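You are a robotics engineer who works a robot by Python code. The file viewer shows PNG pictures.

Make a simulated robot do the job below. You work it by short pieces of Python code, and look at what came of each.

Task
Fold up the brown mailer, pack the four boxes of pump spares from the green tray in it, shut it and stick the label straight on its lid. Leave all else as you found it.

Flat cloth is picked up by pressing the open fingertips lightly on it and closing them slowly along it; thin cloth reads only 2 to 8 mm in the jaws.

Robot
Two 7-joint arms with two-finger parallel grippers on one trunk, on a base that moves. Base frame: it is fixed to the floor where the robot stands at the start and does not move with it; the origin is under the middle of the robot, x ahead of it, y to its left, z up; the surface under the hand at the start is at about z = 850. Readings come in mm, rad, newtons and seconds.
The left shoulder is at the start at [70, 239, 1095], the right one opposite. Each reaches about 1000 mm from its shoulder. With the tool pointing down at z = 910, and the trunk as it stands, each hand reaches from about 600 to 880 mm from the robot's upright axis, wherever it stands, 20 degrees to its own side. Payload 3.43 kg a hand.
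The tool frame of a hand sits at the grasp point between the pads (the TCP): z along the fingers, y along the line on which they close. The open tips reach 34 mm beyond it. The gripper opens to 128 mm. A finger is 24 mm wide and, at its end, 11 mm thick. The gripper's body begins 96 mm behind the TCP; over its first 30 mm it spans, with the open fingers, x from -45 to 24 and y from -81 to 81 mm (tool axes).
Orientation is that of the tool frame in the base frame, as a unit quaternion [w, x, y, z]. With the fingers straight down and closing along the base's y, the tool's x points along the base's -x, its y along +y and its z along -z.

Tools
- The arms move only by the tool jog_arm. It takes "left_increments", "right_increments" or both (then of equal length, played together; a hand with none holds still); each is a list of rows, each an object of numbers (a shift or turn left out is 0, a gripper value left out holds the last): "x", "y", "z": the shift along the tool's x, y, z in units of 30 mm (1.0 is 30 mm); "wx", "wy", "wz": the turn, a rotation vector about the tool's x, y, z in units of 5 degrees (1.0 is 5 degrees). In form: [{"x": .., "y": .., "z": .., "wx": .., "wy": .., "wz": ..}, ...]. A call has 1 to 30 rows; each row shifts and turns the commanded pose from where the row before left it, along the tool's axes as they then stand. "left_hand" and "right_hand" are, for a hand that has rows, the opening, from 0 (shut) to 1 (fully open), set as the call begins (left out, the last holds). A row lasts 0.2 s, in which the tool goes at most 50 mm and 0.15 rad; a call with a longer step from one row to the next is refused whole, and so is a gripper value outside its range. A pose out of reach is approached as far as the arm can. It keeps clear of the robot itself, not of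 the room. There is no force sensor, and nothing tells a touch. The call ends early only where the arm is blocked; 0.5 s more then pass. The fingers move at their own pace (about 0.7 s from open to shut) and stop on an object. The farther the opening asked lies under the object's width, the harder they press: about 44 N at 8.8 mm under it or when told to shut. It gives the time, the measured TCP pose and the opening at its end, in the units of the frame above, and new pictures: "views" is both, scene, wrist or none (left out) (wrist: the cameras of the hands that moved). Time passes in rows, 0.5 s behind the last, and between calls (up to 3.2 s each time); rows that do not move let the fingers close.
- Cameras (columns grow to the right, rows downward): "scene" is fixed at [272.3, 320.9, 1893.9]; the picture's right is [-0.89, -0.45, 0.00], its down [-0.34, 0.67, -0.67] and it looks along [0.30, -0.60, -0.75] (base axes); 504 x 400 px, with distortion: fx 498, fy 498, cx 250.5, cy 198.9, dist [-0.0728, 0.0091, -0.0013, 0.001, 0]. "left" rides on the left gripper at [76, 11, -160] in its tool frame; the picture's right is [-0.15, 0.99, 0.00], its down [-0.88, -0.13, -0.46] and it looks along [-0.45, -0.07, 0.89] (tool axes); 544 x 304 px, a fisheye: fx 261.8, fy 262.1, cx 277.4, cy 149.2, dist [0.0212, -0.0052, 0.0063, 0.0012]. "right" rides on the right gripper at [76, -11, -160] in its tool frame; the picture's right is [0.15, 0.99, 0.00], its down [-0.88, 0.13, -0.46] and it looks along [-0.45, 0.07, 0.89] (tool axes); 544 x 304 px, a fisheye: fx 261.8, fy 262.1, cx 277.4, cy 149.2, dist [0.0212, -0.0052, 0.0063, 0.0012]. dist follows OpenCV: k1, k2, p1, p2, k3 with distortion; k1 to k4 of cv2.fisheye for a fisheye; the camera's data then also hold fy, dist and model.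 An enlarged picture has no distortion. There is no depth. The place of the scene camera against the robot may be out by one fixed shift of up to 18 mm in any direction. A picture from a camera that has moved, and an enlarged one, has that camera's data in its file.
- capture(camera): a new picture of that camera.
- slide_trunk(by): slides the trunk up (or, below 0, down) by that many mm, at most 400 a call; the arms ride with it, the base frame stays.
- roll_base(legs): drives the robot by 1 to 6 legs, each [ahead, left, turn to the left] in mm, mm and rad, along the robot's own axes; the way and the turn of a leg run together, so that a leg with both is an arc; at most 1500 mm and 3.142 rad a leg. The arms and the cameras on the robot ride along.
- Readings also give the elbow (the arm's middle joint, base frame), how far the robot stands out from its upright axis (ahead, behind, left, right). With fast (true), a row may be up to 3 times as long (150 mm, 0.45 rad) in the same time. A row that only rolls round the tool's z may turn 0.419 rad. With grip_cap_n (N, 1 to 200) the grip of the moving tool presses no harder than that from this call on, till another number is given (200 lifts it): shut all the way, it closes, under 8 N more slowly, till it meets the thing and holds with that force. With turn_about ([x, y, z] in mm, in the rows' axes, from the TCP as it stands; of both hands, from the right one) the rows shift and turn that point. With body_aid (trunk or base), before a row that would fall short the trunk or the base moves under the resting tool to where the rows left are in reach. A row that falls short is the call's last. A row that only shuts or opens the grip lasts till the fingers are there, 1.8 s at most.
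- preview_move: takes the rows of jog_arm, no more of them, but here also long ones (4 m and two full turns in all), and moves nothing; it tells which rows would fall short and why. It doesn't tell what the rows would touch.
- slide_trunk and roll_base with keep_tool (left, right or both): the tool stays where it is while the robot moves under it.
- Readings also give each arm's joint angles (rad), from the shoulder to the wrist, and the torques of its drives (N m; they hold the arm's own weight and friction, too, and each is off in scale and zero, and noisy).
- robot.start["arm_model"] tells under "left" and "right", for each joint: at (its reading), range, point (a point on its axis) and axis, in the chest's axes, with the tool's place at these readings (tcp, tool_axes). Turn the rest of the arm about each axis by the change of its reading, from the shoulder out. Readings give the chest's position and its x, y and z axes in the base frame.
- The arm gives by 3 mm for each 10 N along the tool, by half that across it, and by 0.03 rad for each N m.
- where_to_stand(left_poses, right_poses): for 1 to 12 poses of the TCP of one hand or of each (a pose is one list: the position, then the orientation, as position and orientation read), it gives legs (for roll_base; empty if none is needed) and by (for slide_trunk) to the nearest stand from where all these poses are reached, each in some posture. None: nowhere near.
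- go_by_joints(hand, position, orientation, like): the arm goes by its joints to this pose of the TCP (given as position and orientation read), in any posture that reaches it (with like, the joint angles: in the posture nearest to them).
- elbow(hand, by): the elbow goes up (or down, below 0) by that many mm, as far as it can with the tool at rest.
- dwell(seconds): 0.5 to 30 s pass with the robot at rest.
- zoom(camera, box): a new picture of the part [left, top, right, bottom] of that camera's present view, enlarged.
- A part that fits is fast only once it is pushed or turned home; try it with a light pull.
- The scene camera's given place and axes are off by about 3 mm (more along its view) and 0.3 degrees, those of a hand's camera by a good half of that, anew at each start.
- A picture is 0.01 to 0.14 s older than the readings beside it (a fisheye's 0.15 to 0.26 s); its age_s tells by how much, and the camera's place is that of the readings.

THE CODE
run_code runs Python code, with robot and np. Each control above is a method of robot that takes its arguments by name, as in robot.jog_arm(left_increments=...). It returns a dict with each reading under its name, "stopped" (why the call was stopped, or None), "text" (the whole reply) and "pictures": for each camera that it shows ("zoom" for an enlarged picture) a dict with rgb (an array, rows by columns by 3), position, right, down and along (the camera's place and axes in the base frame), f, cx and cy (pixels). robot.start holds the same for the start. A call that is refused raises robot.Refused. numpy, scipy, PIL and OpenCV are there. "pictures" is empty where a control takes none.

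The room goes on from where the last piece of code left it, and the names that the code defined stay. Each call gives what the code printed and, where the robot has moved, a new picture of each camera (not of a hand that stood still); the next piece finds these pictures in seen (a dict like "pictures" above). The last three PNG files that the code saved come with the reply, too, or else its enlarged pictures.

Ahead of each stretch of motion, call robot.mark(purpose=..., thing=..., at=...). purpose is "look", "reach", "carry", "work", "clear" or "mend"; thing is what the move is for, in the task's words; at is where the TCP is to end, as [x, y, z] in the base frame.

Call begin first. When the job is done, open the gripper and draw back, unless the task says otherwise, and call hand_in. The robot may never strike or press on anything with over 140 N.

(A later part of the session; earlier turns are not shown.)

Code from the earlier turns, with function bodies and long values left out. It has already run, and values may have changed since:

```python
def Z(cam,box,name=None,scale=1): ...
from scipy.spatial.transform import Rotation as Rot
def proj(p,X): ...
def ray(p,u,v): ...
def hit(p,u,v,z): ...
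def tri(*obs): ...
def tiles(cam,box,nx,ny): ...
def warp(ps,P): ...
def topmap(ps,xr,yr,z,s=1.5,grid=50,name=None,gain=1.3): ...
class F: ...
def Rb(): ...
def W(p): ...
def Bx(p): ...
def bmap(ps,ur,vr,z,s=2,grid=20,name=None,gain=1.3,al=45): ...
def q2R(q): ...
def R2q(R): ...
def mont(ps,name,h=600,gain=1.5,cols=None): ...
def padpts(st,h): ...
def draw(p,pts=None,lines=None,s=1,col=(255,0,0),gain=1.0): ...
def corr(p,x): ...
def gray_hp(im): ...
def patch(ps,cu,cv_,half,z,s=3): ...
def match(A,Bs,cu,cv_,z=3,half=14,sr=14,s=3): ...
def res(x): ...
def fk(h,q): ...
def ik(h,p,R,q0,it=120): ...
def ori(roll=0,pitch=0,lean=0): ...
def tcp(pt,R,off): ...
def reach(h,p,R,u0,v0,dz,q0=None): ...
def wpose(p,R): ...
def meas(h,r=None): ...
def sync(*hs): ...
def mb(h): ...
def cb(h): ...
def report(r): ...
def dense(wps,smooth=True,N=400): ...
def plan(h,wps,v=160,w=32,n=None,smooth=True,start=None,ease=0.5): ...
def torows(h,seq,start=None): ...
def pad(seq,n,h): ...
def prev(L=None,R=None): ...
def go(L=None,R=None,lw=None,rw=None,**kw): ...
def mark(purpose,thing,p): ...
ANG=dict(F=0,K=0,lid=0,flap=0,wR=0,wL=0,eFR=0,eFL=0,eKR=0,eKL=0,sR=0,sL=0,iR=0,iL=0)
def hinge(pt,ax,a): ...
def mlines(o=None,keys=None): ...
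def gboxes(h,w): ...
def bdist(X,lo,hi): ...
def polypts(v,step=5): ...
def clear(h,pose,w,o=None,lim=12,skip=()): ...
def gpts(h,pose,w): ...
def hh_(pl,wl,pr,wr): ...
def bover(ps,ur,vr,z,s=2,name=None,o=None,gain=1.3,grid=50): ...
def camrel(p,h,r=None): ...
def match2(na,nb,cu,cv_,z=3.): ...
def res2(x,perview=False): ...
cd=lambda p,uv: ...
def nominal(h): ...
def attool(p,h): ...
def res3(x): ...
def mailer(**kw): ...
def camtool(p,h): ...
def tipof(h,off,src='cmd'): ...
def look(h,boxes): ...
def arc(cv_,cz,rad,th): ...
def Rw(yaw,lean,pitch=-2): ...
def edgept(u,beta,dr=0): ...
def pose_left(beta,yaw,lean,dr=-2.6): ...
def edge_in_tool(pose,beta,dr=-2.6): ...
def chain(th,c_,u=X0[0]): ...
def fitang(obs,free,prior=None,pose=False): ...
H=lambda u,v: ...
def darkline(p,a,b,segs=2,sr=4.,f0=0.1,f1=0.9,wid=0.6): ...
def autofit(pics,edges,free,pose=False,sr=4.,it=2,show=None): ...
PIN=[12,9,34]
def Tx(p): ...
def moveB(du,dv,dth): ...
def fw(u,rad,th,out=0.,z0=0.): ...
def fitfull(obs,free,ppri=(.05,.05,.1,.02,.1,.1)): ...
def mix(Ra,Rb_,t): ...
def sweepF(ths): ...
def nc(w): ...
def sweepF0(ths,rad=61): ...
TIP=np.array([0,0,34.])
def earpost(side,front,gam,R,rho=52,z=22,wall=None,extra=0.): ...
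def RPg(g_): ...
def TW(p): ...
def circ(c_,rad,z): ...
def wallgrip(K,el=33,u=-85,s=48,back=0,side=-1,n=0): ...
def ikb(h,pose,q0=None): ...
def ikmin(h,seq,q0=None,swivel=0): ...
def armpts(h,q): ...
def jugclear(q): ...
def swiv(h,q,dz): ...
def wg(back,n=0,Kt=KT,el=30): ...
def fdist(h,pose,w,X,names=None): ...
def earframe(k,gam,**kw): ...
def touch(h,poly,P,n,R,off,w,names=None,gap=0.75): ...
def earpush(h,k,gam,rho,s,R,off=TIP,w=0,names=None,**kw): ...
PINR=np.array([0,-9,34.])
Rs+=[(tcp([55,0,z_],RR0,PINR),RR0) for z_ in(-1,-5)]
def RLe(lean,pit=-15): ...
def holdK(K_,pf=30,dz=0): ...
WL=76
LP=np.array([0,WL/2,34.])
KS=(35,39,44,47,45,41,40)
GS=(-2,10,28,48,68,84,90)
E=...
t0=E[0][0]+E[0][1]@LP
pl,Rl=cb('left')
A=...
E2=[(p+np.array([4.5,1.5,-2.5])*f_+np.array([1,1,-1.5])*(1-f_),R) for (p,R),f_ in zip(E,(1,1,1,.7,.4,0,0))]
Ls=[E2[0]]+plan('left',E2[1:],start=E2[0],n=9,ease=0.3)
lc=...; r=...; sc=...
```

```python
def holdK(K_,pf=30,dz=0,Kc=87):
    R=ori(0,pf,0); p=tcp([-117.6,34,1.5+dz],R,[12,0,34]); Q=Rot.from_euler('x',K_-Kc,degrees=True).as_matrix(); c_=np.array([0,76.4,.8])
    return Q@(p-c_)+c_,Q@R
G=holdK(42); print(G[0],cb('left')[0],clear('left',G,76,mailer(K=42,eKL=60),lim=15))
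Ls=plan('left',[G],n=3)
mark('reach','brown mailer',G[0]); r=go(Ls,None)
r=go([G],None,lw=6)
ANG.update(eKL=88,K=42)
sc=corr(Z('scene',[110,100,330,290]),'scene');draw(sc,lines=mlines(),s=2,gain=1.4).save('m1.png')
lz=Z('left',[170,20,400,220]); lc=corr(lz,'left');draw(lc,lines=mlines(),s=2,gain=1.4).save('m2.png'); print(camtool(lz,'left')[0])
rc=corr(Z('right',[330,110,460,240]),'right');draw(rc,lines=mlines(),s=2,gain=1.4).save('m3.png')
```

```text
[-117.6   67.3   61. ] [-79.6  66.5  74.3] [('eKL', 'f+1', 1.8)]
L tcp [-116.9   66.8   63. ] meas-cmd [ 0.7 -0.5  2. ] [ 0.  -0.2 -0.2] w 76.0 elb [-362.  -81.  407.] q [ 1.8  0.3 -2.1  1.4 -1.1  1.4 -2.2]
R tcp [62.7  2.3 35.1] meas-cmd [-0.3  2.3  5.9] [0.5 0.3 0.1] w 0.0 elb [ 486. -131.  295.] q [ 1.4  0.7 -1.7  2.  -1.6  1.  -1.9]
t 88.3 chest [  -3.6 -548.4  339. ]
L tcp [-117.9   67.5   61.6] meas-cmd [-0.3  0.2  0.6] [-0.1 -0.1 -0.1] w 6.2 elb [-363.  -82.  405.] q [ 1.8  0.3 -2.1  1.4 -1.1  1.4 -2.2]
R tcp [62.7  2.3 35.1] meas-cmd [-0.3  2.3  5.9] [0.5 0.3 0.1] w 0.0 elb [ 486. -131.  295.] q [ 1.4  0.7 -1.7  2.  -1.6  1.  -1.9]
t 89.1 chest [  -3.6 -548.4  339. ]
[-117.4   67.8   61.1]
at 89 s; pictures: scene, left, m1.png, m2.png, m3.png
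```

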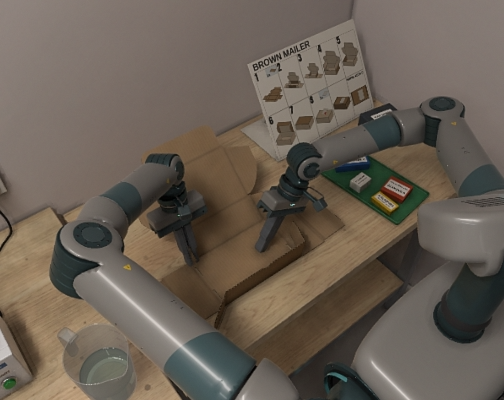

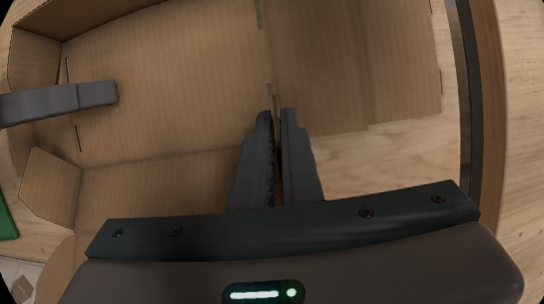

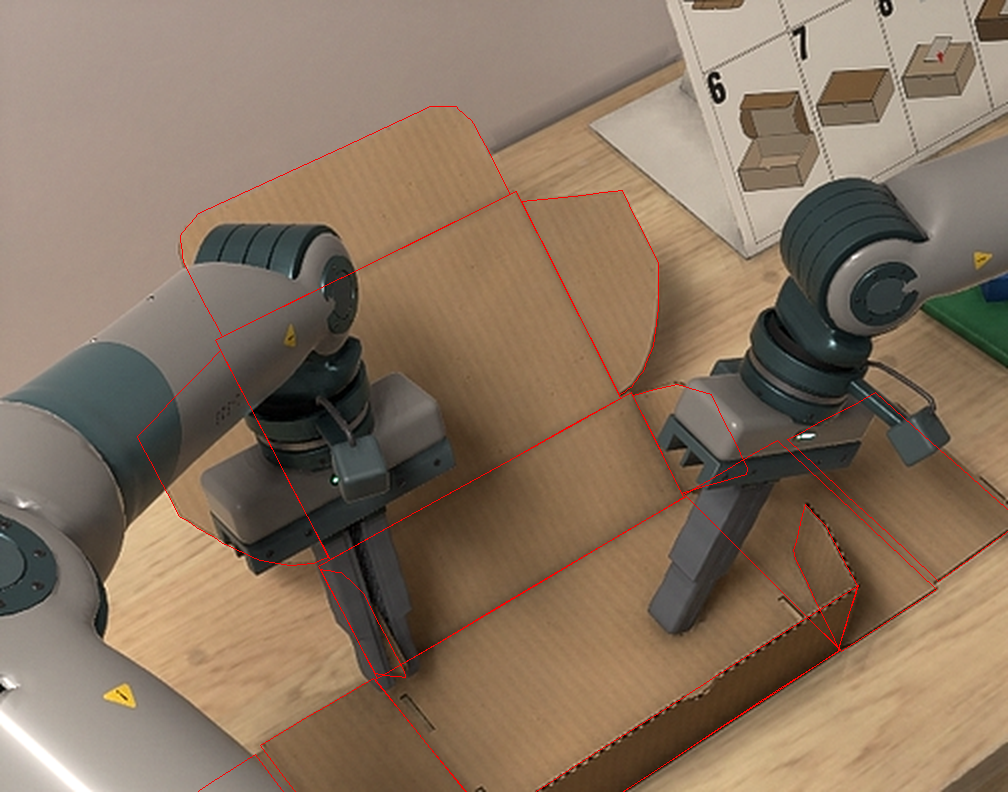

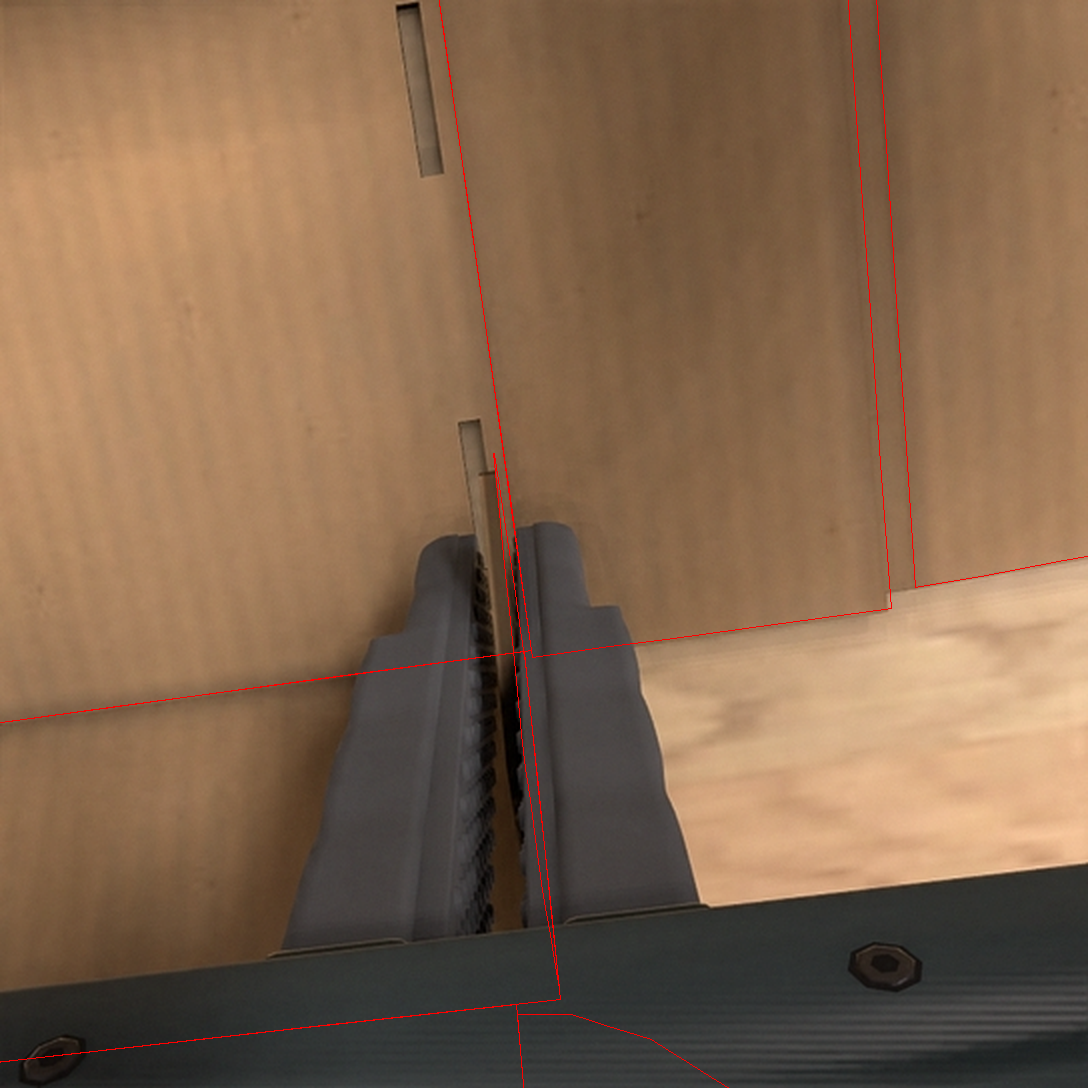

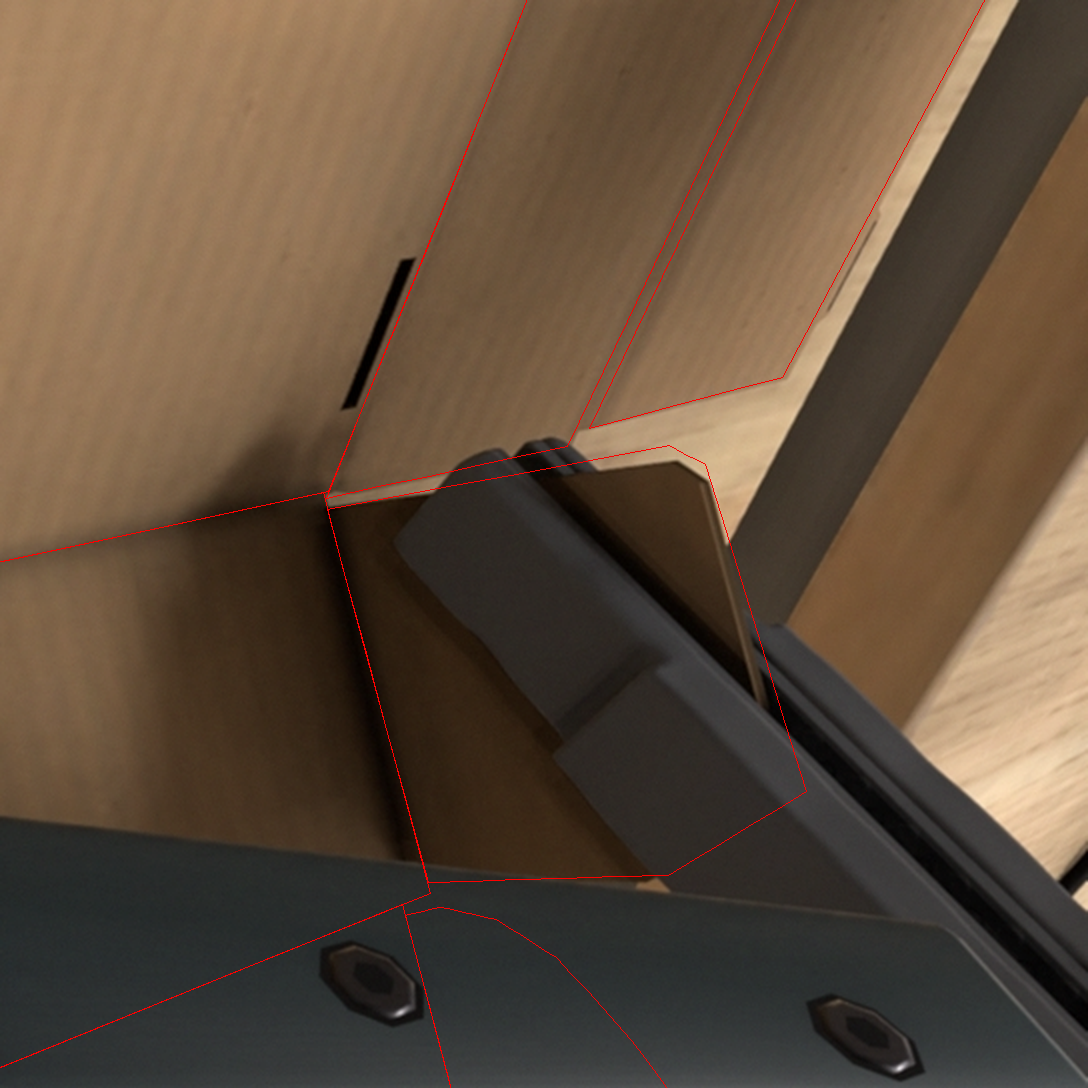

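```python
import inspect
print(ANG)
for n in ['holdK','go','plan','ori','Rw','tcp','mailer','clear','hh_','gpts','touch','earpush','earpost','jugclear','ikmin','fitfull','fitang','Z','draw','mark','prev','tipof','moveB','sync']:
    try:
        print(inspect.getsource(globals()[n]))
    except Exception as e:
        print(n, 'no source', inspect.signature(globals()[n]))
s=robot.capture(camera='scene')['pictures']['scene']
from PIL import Image
Image.fromarray(s['rgb']).resize((1008,800),Image.LANCZOS).save('m1.png')
```

```text
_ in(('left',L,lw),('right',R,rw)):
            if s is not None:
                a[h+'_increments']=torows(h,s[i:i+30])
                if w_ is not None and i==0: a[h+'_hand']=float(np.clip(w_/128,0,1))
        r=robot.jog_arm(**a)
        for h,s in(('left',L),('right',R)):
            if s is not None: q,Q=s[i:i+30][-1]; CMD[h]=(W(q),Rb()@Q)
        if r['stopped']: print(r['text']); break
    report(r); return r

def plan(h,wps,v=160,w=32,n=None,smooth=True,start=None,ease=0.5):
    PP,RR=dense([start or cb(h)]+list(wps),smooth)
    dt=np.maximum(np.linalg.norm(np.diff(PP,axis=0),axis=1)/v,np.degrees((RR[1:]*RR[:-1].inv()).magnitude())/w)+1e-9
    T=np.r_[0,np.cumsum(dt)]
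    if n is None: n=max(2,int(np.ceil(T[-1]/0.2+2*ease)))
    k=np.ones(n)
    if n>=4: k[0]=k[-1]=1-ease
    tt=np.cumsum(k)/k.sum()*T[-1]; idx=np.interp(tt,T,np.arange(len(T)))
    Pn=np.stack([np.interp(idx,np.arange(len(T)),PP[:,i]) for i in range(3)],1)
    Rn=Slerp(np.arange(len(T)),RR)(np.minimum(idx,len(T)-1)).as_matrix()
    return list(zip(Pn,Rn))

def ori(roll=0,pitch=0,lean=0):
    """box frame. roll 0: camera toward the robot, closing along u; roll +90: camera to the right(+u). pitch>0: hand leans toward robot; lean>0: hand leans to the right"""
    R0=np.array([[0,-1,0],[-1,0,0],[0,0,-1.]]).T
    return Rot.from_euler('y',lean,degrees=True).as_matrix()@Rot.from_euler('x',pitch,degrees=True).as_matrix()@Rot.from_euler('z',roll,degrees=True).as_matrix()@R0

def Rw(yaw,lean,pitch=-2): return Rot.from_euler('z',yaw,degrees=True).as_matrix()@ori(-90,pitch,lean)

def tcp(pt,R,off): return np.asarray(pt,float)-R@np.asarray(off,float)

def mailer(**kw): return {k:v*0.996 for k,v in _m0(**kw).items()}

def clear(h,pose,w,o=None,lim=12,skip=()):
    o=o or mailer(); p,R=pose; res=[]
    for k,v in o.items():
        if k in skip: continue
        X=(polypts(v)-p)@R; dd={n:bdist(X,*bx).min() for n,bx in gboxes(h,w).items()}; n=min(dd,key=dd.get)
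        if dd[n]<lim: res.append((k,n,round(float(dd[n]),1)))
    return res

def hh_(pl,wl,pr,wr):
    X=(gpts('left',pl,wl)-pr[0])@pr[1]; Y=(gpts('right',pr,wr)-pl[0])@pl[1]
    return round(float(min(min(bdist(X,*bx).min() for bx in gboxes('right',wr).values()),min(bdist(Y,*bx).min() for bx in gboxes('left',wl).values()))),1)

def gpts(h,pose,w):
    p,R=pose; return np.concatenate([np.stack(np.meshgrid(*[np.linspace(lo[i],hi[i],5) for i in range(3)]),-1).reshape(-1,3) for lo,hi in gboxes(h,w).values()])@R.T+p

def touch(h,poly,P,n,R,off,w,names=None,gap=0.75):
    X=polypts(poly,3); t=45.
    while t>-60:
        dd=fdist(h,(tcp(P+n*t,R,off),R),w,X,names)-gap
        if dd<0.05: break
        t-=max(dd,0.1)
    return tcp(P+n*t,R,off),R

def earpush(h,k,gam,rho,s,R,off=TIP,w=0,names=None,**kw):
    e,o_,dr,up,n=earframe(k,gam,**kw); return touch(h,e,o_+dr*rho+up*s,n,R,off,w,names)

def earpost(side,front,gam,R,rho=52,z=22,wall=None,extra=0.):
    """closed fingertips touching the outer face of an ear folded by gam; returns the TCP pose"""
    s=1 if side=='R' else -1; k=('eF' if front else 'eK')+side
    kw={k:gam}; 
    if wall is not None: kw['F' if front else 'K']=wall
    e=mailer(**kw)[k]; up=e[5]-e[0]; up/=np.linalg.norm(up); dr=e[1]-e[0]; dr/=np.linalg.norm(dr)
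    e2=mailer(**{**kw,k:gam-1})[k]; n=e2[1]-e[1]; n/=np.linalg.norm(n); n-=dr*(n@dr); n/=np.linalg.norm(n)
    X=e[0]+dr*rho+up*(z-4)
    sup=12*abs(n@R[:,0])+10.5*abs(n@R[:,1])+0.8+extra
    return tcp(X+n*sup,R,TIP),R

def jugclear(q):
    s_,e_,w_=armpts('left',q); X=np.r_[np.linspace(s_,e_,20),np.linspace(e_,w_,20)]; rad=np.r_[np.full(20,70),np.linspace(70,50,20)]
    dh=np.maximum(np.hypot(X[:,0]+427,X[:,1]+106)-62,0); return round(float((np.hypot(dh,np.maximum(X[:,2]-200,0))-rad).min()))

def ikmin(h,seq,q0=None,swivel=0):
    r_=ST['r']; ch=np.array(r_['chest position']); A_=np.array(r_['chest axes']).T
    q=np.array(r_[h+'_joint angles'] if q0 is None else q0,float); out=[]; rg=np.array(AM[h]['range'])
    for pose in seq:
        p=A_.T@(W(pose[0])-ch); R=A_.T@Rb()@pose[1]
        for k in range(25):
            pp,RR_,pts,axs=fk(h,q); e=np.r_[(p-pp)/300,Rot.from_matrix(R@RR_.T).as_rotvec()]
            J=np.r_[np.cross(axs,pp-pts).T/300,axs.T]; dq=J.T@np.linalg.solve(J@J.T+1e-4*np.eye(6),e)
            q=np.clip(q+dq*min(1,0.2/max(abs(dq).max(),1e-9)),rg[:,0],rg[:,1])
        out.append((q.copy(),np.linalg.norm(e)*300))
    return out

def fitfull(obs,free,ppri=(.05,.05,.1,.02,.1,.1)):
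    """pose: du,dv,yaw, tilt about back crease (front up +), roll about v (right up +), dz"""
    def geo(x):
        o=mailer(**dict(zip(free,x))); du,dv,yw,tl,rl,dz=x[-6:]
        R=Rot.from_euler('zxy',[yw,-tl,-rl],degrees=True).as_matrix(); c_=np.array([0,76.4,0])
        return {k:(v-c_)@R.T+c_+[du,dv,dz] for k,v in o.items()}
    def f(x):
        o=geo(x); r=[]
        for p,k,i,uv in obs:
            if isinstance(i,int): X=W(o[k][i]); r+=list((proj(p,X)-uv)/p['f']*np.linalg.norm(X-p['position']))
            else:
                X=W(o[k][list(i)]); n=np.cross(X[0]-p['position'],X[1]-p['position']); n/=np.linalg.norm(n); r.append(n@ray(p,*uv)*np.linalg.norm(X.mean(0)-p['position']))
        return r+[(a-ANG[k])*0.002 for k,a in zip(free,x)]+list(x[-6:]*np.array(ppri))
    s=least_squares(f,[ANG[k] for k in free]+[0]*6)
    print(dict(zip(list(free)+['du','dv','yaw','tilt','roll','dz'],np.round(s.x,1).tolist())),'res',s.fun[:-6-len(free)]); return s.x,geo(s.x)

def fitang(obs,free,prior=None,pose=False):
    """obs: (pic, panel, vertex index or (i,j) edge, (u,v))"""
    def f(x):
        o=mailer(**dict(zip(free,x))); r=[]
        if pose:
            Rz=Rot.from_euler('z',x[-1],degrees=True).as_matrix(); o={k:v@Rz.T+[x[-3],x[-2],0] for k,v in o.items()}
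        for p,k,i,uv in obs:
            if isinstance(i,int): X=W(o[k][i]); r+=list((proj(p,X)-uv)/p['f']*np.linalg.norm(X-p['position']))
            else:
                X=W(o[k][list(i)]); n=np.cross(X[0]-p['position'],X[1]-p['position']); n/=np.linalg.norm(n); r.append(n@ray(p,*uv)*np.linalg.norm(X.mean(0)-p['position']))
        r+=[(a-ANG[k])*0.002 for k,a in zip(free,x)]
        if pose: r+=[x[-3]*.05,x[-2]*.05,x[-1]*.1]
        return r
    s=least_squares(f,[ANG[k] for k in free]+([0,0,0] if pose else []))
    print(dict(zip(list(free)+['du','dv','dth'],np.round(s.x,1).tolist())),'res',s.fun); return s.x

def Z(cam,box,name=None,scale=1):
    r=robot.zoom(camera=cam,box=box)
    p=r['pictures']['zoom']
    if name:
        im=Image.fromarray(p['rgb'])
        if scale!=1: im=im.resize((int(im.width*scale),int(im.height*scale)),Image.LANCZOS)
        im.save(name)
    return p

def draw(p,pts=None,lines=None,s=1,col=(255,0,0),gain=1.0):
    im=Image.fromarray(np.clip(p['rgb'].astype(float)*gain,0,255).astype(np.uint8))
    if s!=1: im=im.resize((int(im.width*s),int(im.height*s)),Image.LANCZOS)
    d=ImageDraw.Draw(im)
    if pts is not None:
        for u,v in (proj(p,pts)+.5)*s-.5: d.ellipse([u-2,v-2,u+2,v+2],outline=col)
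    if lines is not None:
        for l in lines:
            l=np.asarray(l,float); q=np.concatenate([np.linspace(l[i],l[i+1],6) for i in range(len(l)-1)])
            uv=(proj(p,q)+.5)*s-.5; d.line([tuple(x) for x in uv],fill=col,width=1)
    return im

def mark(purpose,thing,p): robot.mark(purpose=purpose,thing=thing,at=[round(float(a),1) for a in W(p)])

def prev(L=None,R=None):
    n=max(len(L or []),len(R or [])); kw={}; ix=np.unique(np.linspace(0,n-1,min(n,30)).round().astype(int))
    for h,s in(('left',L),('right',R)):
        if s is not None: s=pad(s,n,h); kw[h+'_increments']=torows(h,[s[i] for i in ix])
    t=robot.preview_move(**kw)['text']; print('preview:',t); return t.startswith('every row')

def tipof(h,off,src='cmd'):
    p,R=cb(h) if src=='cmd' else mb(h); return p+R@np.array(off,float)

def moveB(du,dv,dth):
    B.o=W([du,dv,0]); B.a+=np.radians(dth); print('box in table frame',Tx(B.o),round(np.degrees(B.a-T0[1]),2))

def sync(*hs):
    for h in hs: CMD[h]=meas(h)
at 89 s; pictures: m1.png
```

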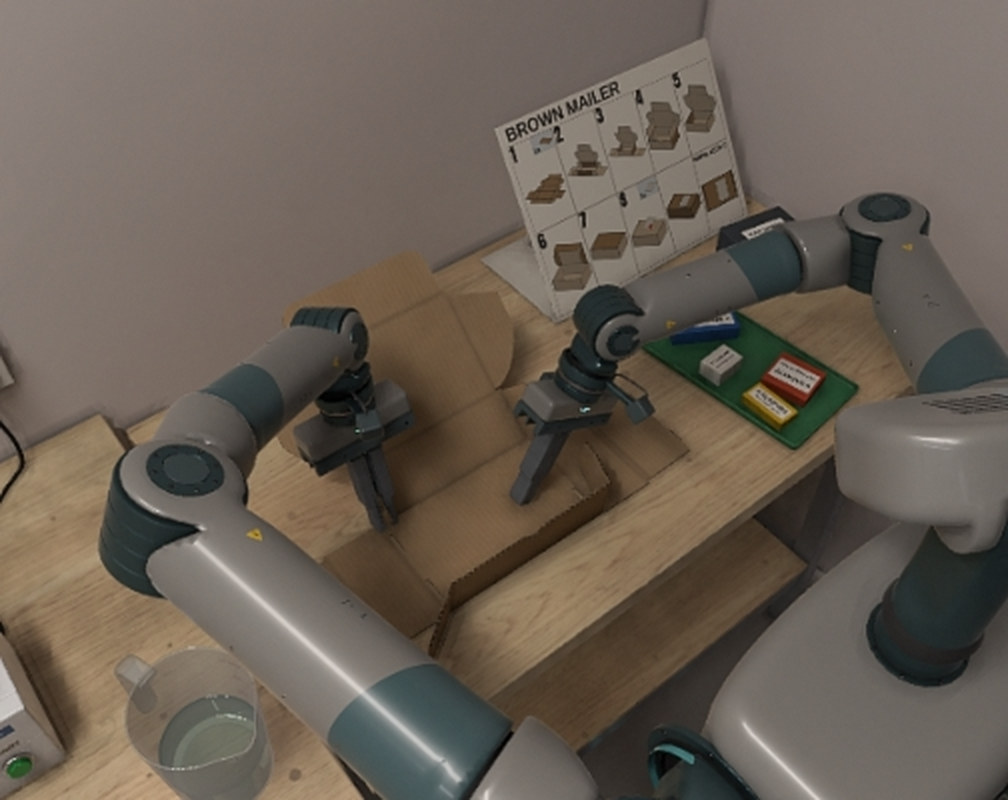

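```python
print(ANG)
print('PINR',PINR)
for h in ('left','right'): print(h,cb(h)[0],mb(h)[0])
```

```text
{'F': 83.2, 'K': 42, 'lid': 0, 'flap': 0, 'wR': 0, 'wL': 0, 'eFR': 73.5, 'eFL': -36, 'eKR': 76.6, 'eKL': 88, 'sR': 0, 'sL': 0, 'iR': 0, 'iL': 0}
PINR [ 0. -9. 34.]
left [-117.6   67.3   61. ] [-117.9   67.5   61.6]
right [63.  -0.  29.2] [62.7  2.3 35.1]
at 89 s; pictures: none, as the robot has not moved
```

```python
Z('scene',[245,20,380,160],'m1.png',1.5)
l=robot.capture(camera='left')['pictures']['left']; rr=robot.capture(camera='right')['pictures']['right']
draw(corr(l,'left'),lines=mlines(mailer()),s=2,gain=1.3).save('m2.png')
draw(corr(rr,'right'),lines=mlines(mailer()),s=2,gain=1.3).save('m3.png')
```

```text
at 89 s; pictures: m1.png, m2.png, m3.png
```

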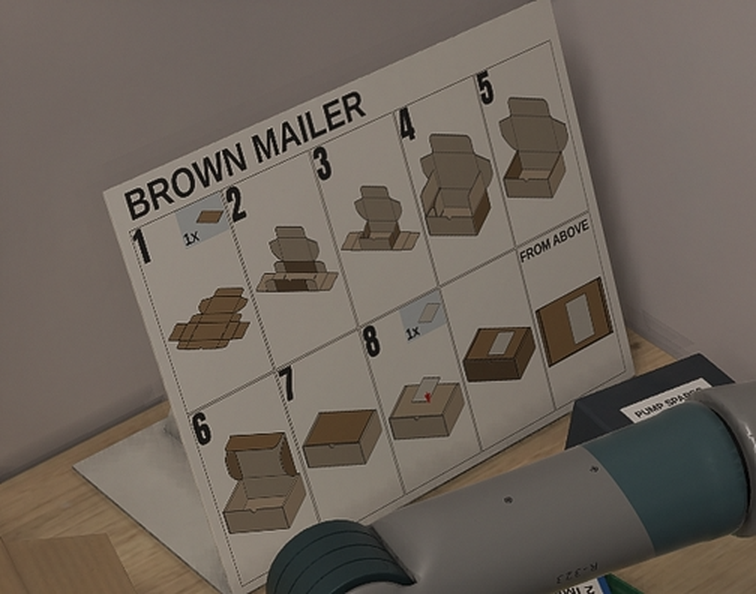

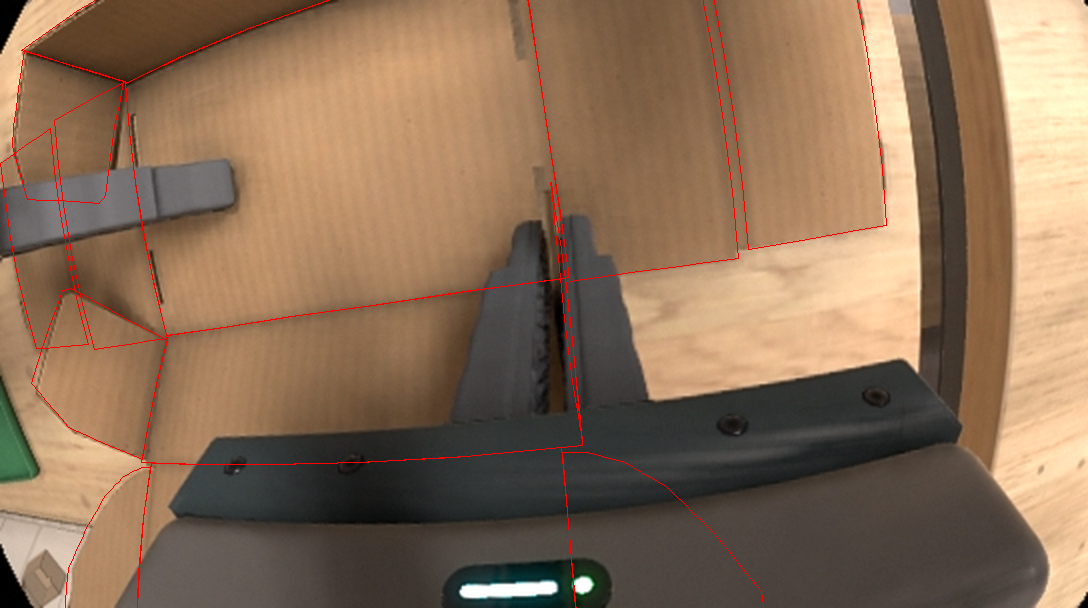

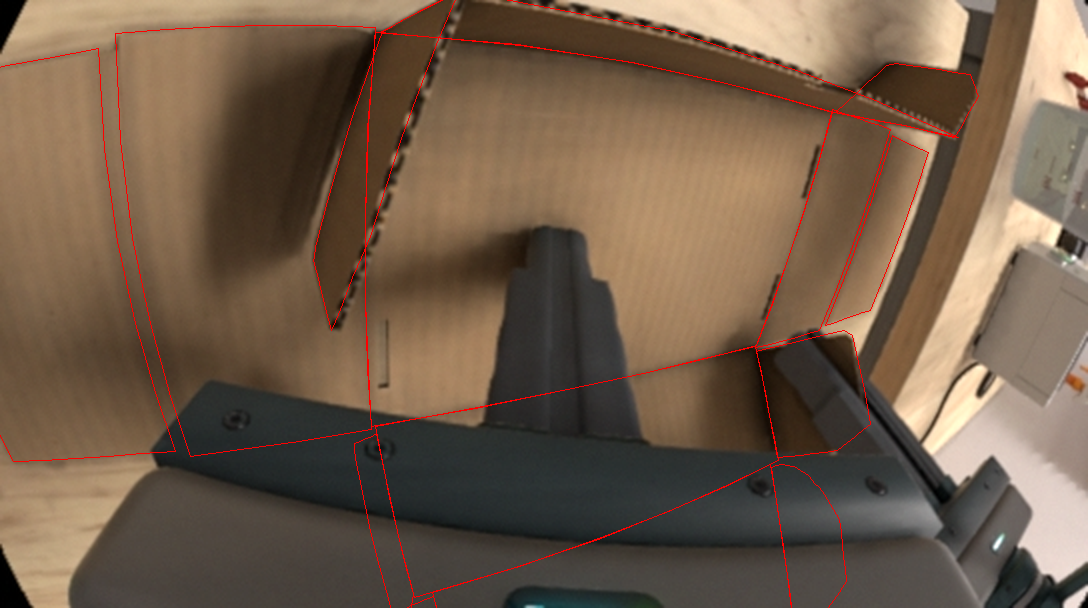

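```python
Ks=[42,42,42]+list(42+(87-42)*np.cumsum([.5,1,1,1,1,1,1,.5])/7)
L=[holdK(k) for k in Ks]
for k in (60,75,87):
    o=mailer(K=k,eKL=90); print(k,clear('left',holdK(k),2,o,skip=('eKL',)),clear('right',cb('right'),0,o),hh_(holdK(k),2,cb('right'),0))
print([ (jugclear(q),round(e,1)) for q,e in ikmin('left',L)])
if prev(L):
    mark('work','back wall of the brown mailer',L[-1][0]); r=go(L,lw=0)
    ANG.update(K=87,eKL=90)
    l=robot.capture(camera='left')['pictures']['left']; rr=robot.capture(camera='right')['pictures']['right']; s=robot.capture(camera='scene')['pictures']['scene']
    draw(corr(l,'left'),lines=mlines(mailer()),s=2,gain=1.3).save('m1.png')
    draw(corr(rr,'right'),lines=mlines(mailer()),s=2,gain=1.3).save('m2.png')
    z=Z('scene',[130,60,370,340]); draw(corr(z,'scene'),lines=mlines(mailer()),s=2,gain=1.2).save('m3.png')
```

```text
60 [] [('base', 'f-0', -4.8), ('eKR', 'body', 11.9)] 101.5
75 [('base', 'f+0', 9.5), ('sL', 'f+0', 9.5)] [('base', 'f-0', -4.8)] 101.4
87 [('base', 'f+0', 1.4), ('sL', 'f+0', 0.8)] [('base', 'f-0', -4.8)] 101.4
[(123, np.float64(0.0)), (123, np.float64(0.0)), (123, np.float64(0.0)), (129, np.float64(0.0)), (137, np.float64(0.0)), (141, np.float64(0.0)), (143, np.float64(0.0)), (142, np.float64(0.0)), (136, np.float64(0.0)), (126, np.float64(0.0)), (119, np.float64(0.0))]
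preview: every row is in reach
L tcp [-117.8   28.7   38. ] meas-cmd [-0.2  1.3  1.1] [-0.5 -0.1 -0.1] w 2.1 elb [-402.  -97.  434.] q [ 1.8  0.4 -2.2  2.1 -2.2  1.1 -1.2]
R tcp [62.2  3.  36.4] meas-cmd [-0.8  3.   7.2] [0.6 0.4 0.2] w 0.0 elb [ 482. -128.  296.] q [ 1.4  0.7 -1.7  2.  -1.6  1.  -1.9]
t 92.2 chest [  -4.1 -550.6  342.6]
at 92 s; pictures: scene, left, m1.png, m2.png, m3.png
```

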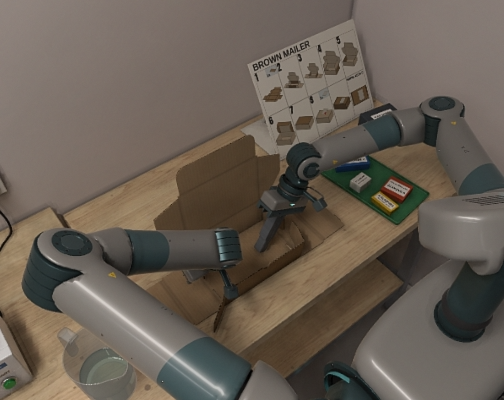

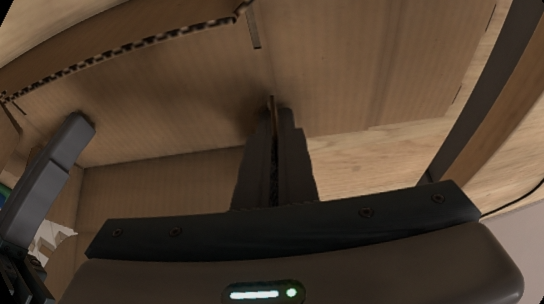

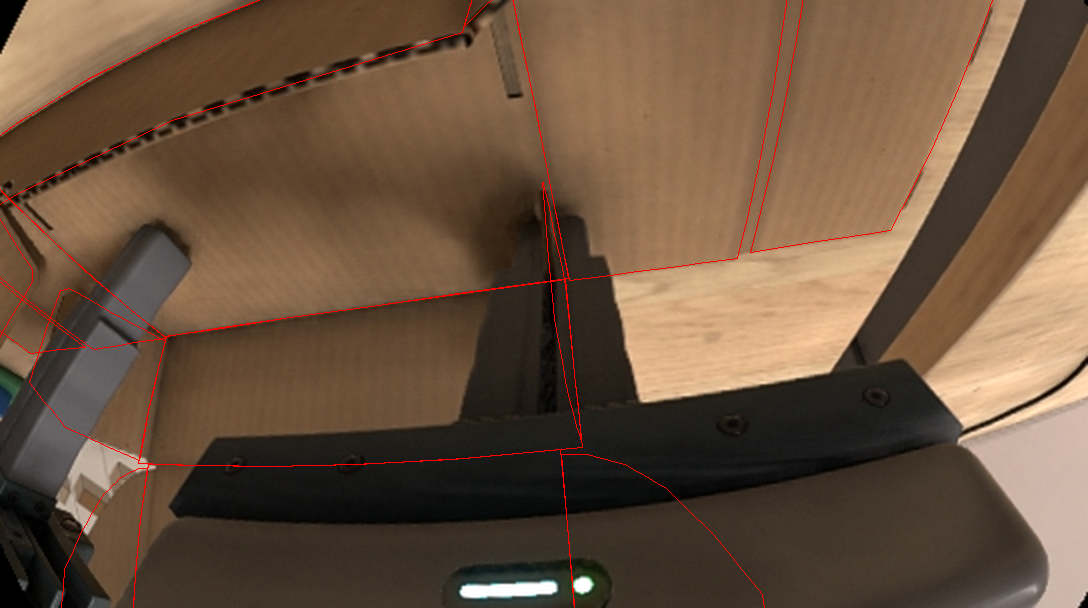

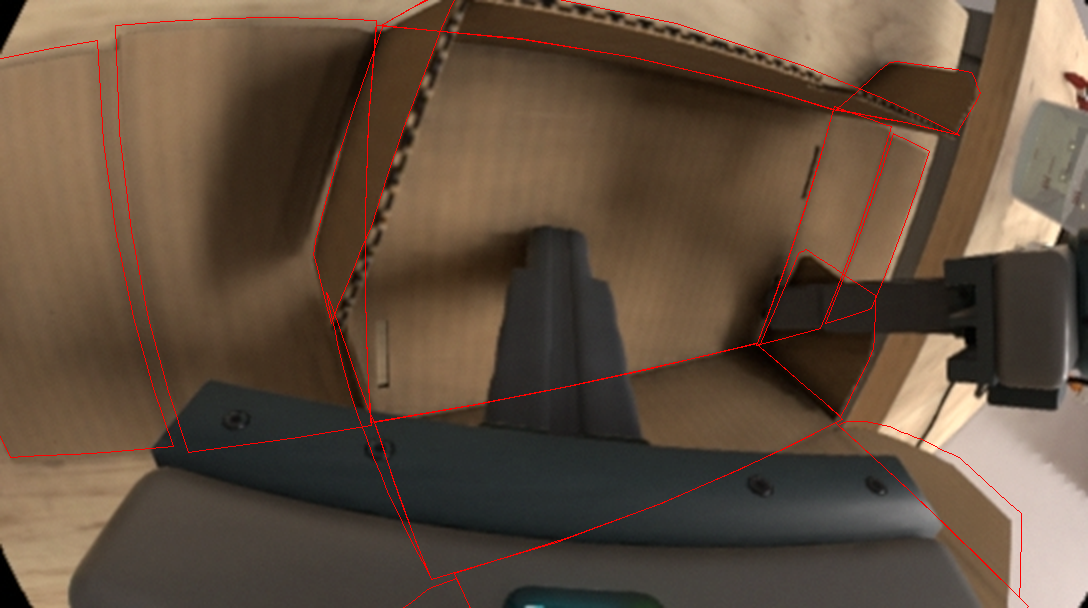

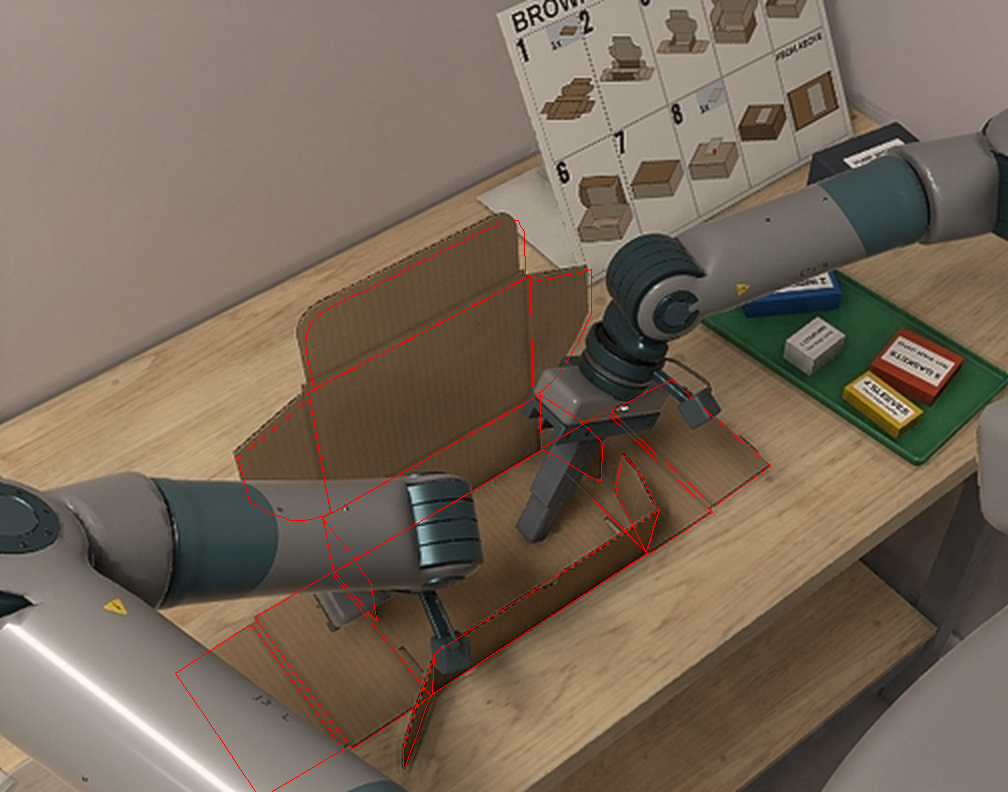

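```python
z1=Z('right',[120,120,280,240]); draw(corr(z1,'right'),lines=mlines(mailer()),s=2,gain=1.6).save('m1.png')
z2=Z('scene',[235,100,325,270]); draw(corr(z2,'scene'),lines=mlines(mailer()),s=2,gain=1.4).save('m2.png')
z3=Z('left',[0,80,140,260]); draw(corr(z3,'left'),lines=mlines(mailer()),s=2,gain=1.8).save('m3.png')
```

```text
at 92 s; pictures: m1.png, m2.png, m3.png
```

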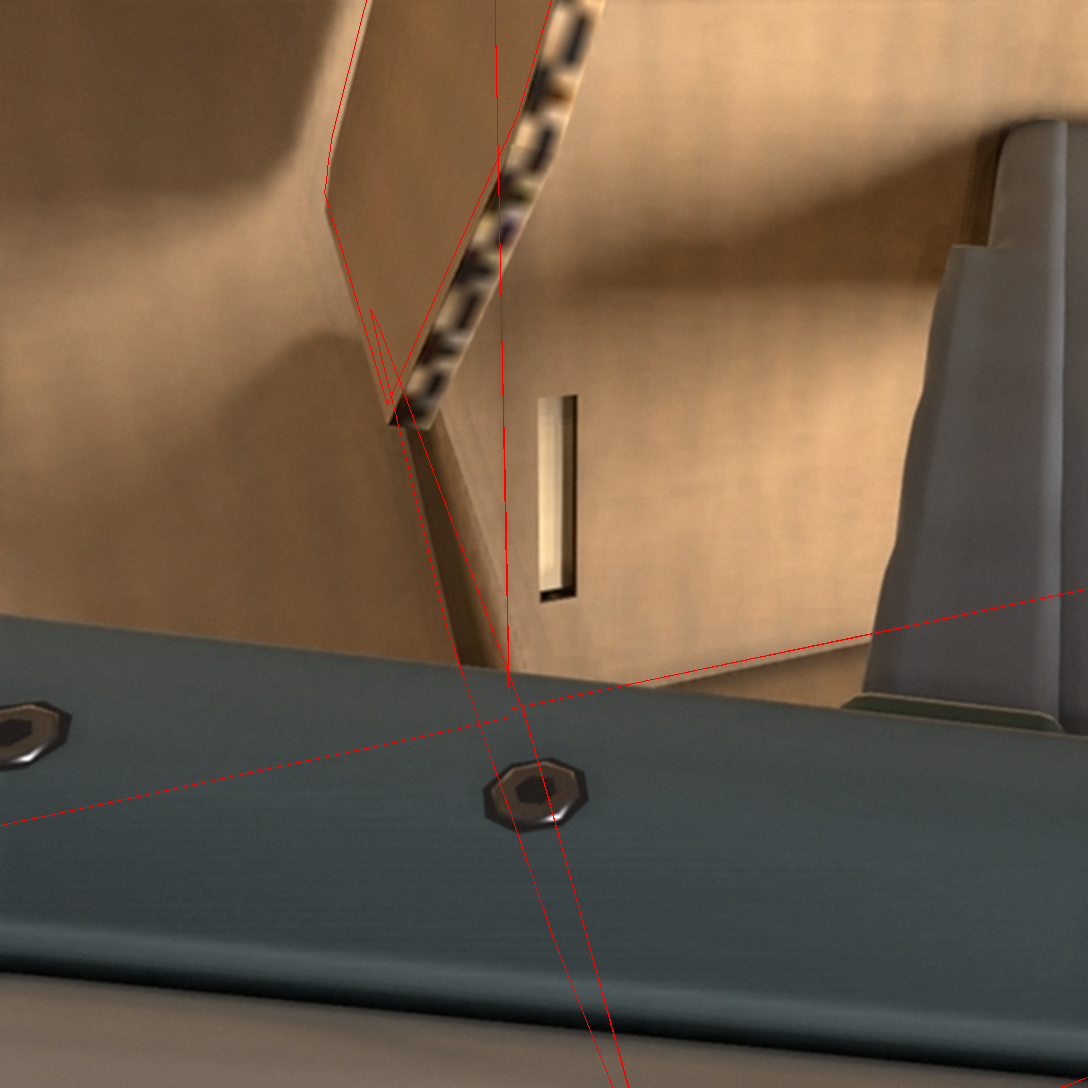

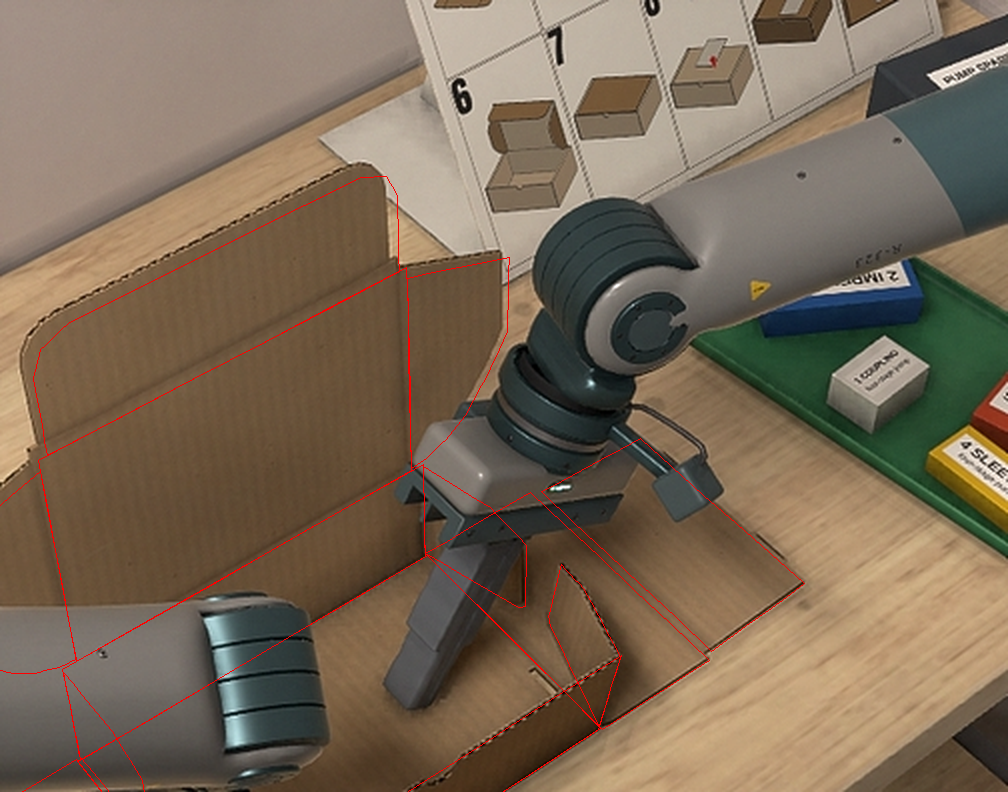

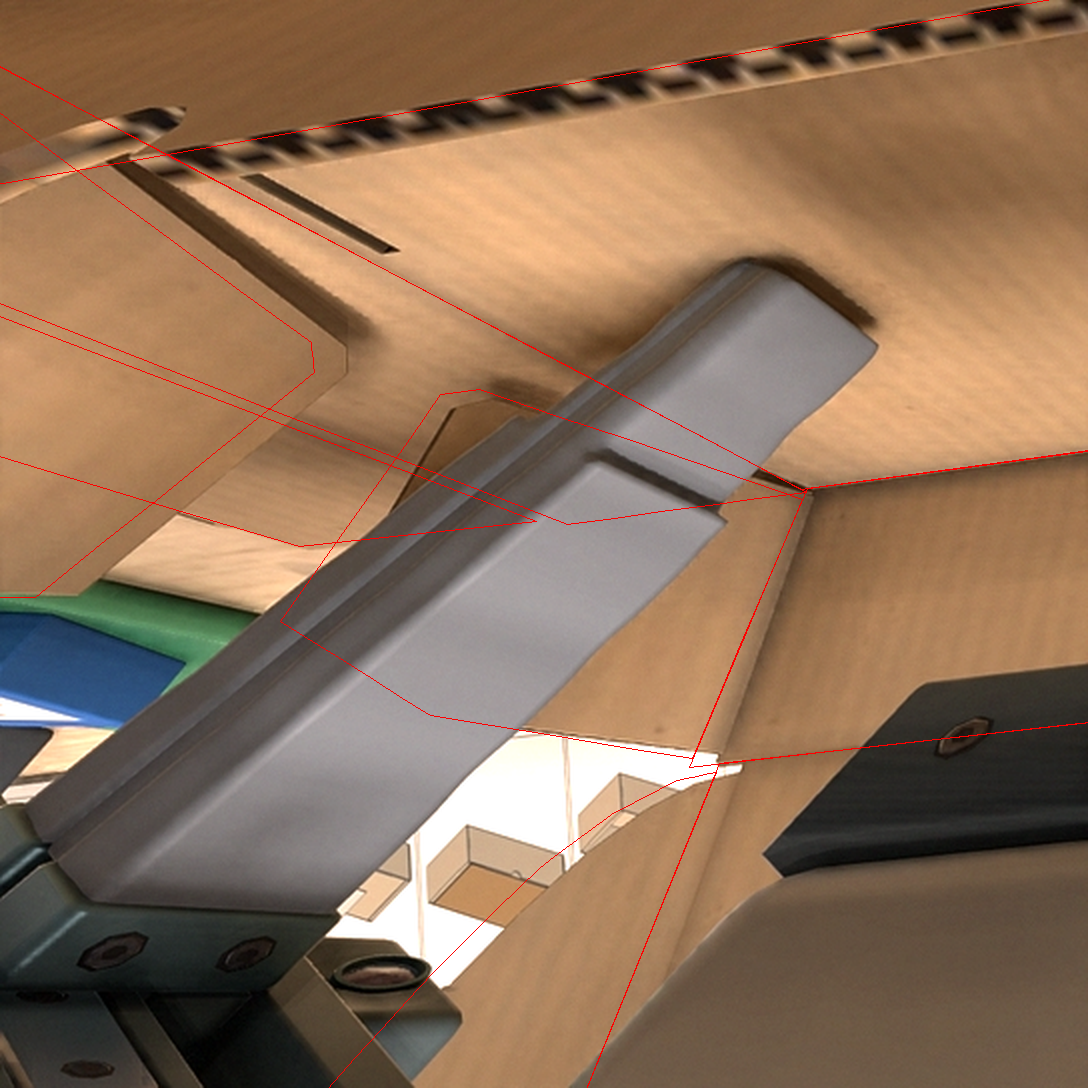

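```python
ANG['K']=85.5
def rollpose(pose,deg,c_=(-120,0,0)):
    Q=Rot.from_euler('y',-deg,degrees=True).as_matrix(); c_=np.array(c_,float); return Q@(pose[0]-c_)+c_,Q@pose[1]
def rollo(o,deg):
    Q=Rot.from_euler('y',-deg,degrees=True).as_matrix(); c_=np.array([-120.,0,0]); return {k:((v-c_)@Q.T+c_ if k not in('sL','iL') else v) for k,v in o.items()}
HK=holdK(87.5)
R35=ori(0,0,35)
wp=[(tcp([62,2,55],ori(0,0,26),TIP),ori(0,0,26)),(tcp([105,5,108],ori(0,0,26),TIP),ori(0,0,26)),(tcp([200,8,108],ori(0,0,30),TIP),ori(0,0,30)),(tcp([290,8,68],R35,TIP),R35),(tcp([298,8,10],R35,TIP),R35)]
Rr=plan('right',wp,v=170); n=len(Rr); print(n)
fr=np.clip((np.arange(n)-(n-8))/5.,0,1); fr=fr*fr*(3-2*fr)
L=[rollpose(HK,4.5*f) for f in fr]
for i in range(n):
    o=rollo(mailer(),4.5*fr[i]); print(i,(Rr[i][0]+Rr[i][1]@TIP).round(),round(fr[i],2),clear('right',Rr[i],0,o,lim=15))
print([(q.round(1).tolist(),round(e,1)) for q,e in ikmin('right',Rr)][-1])
print('lowest body pts',[ (p.round()) for p in gpts('right',Rr[-1],0) if p[0]>370 and p[2]<75][:3])
prev(L,Rr)
```

```text
13
0 [49.  0. 15.] 0.0 [('base', 'f-0', 10.4)]
1 [58.  2. 46.] 0.0 []
2 [72.  3. 76.] 0.0 []
3 [ 91.   4. 102.] 0.0 []
4 [122.   6. 108.] 0.0 []
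5 [153.   7. 108.] 0.0 []
6 [185.   8. 108.] 0.1 []
7 [217.   8. 106.] 0.35 []
8 [247.   8.  98.] 0.65 []
9 [276.   8.  84.] 0.9 []
10 [293.   8.  58.] 1.0 []
11 [297.   8.  26.] 1.0 [('iR', 'f+0', 10.5)]
12 [298.   8.  10.] 1.0 []
([1.4, 1.2, -1.6, 1.7, -1.1, 1.1, -2.7], np.float64(0.0))
lowest body pts []
preview: every row is in reach
at 92 s; pictures: scene
```

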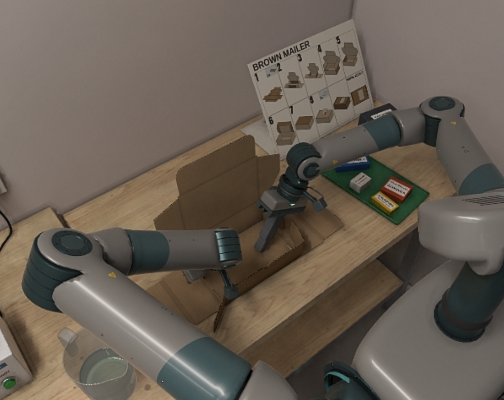

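```python
mark('reach','right side wall of the brown mailer',Rr[-1][0]); r=go(L,Rr)
def snap(o=None,box=[130,60,370,340],g=1.3):
    global l,rr,zs
    o=o or mailer()
    l=robot.capture(camera='left')['pictures']['left']; rr=robot.capture(camera='right')['pictures']['right']; zs=Z('scene',box)
    draw(corr(l,'left'),lines=mlines(o),s=2,gain=g).save('m1.png'); draw(corr(rr,'right'),lines=mlines(o),s=2,gain=g).save('m2.png'); draw(corr(zs,'scene'),lines=mlines(o),s=2,gain=1.2).save('m3.png')
snap(rollo(mailer(),4.5),[200,130,400,290])
print(r['text'])
```

```text
L tcp [-118.7   26.1   38. ] meas-cmd [ 1.7 -1.   1.4] [-0.8  0.4 -0.3] w 2.1 elb [-421. -105.  427.] q [ 1.8  0.5 -2.2  2.2 -2.3  1.1 -1.2]
R tcp [319.7   7.6  38.5] meas-cmd [ 2.2 -0.4  0.6] [ 0.1 -0.2  0.1] w 0.0 elb [ 615. -283.  303.] q [ 1.4  1.2 -1.6  1.8 -1.1  1.1 -2.7]
t 96.1 chest [  -3.  -548.3  339.7]
t: 96.1
left_position: [681.0, -217.8, 888.2]
left_orientation: [0.242, 0.211, 0.943, -0.092]
left_grip_width: 2.1
left_joint angles: [1.838, 0.456, -2.21, 2.175, -2.274, 1.065, -1.166]
left_joint torques: [20.35, 1.09, 4.16, -2.22, -0.35, -0.25, 0.23]
left_elbow: [696.1, 111.9, 1277.1]
right_position: [471.5, -603.4, 888.7]
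right_orientation: [0.068, 0.214, 0.93, 0.291]
right_grip_width: 0.0
right_joint angles: [1.379, 1.199, -1.606, 1.775, -1.127, 1.066, -2.728]
right_joint torques: [20.54, 3.92, 9.95, -0.37, 0.17, -0.18, 0.06]
right_elbow: [80.7, -740.6, 1153.4]
left joints allow a turn about the tool's z of: [2.094, -5.236]
right joints allow a turn about the tool's z of: [5.934, -0.175]
trunk travel left (down, up): [-670.0, 270.0]
robot x, y, heading: [110.5, -67.1, -0.43]
stands out: [610.0, 299.0, 484.0, 701.0]
chest position: [114.3, -69.0, 1189.9]
chest axes: [[0.9093, -0.4162, -0.0037], [0.4162, 0.9093, 0.0013], [0.0028, -0.0027, 1.0]]
at 96 s; pictures: scene, right, left, m1.png, m2.png, m3.png
```

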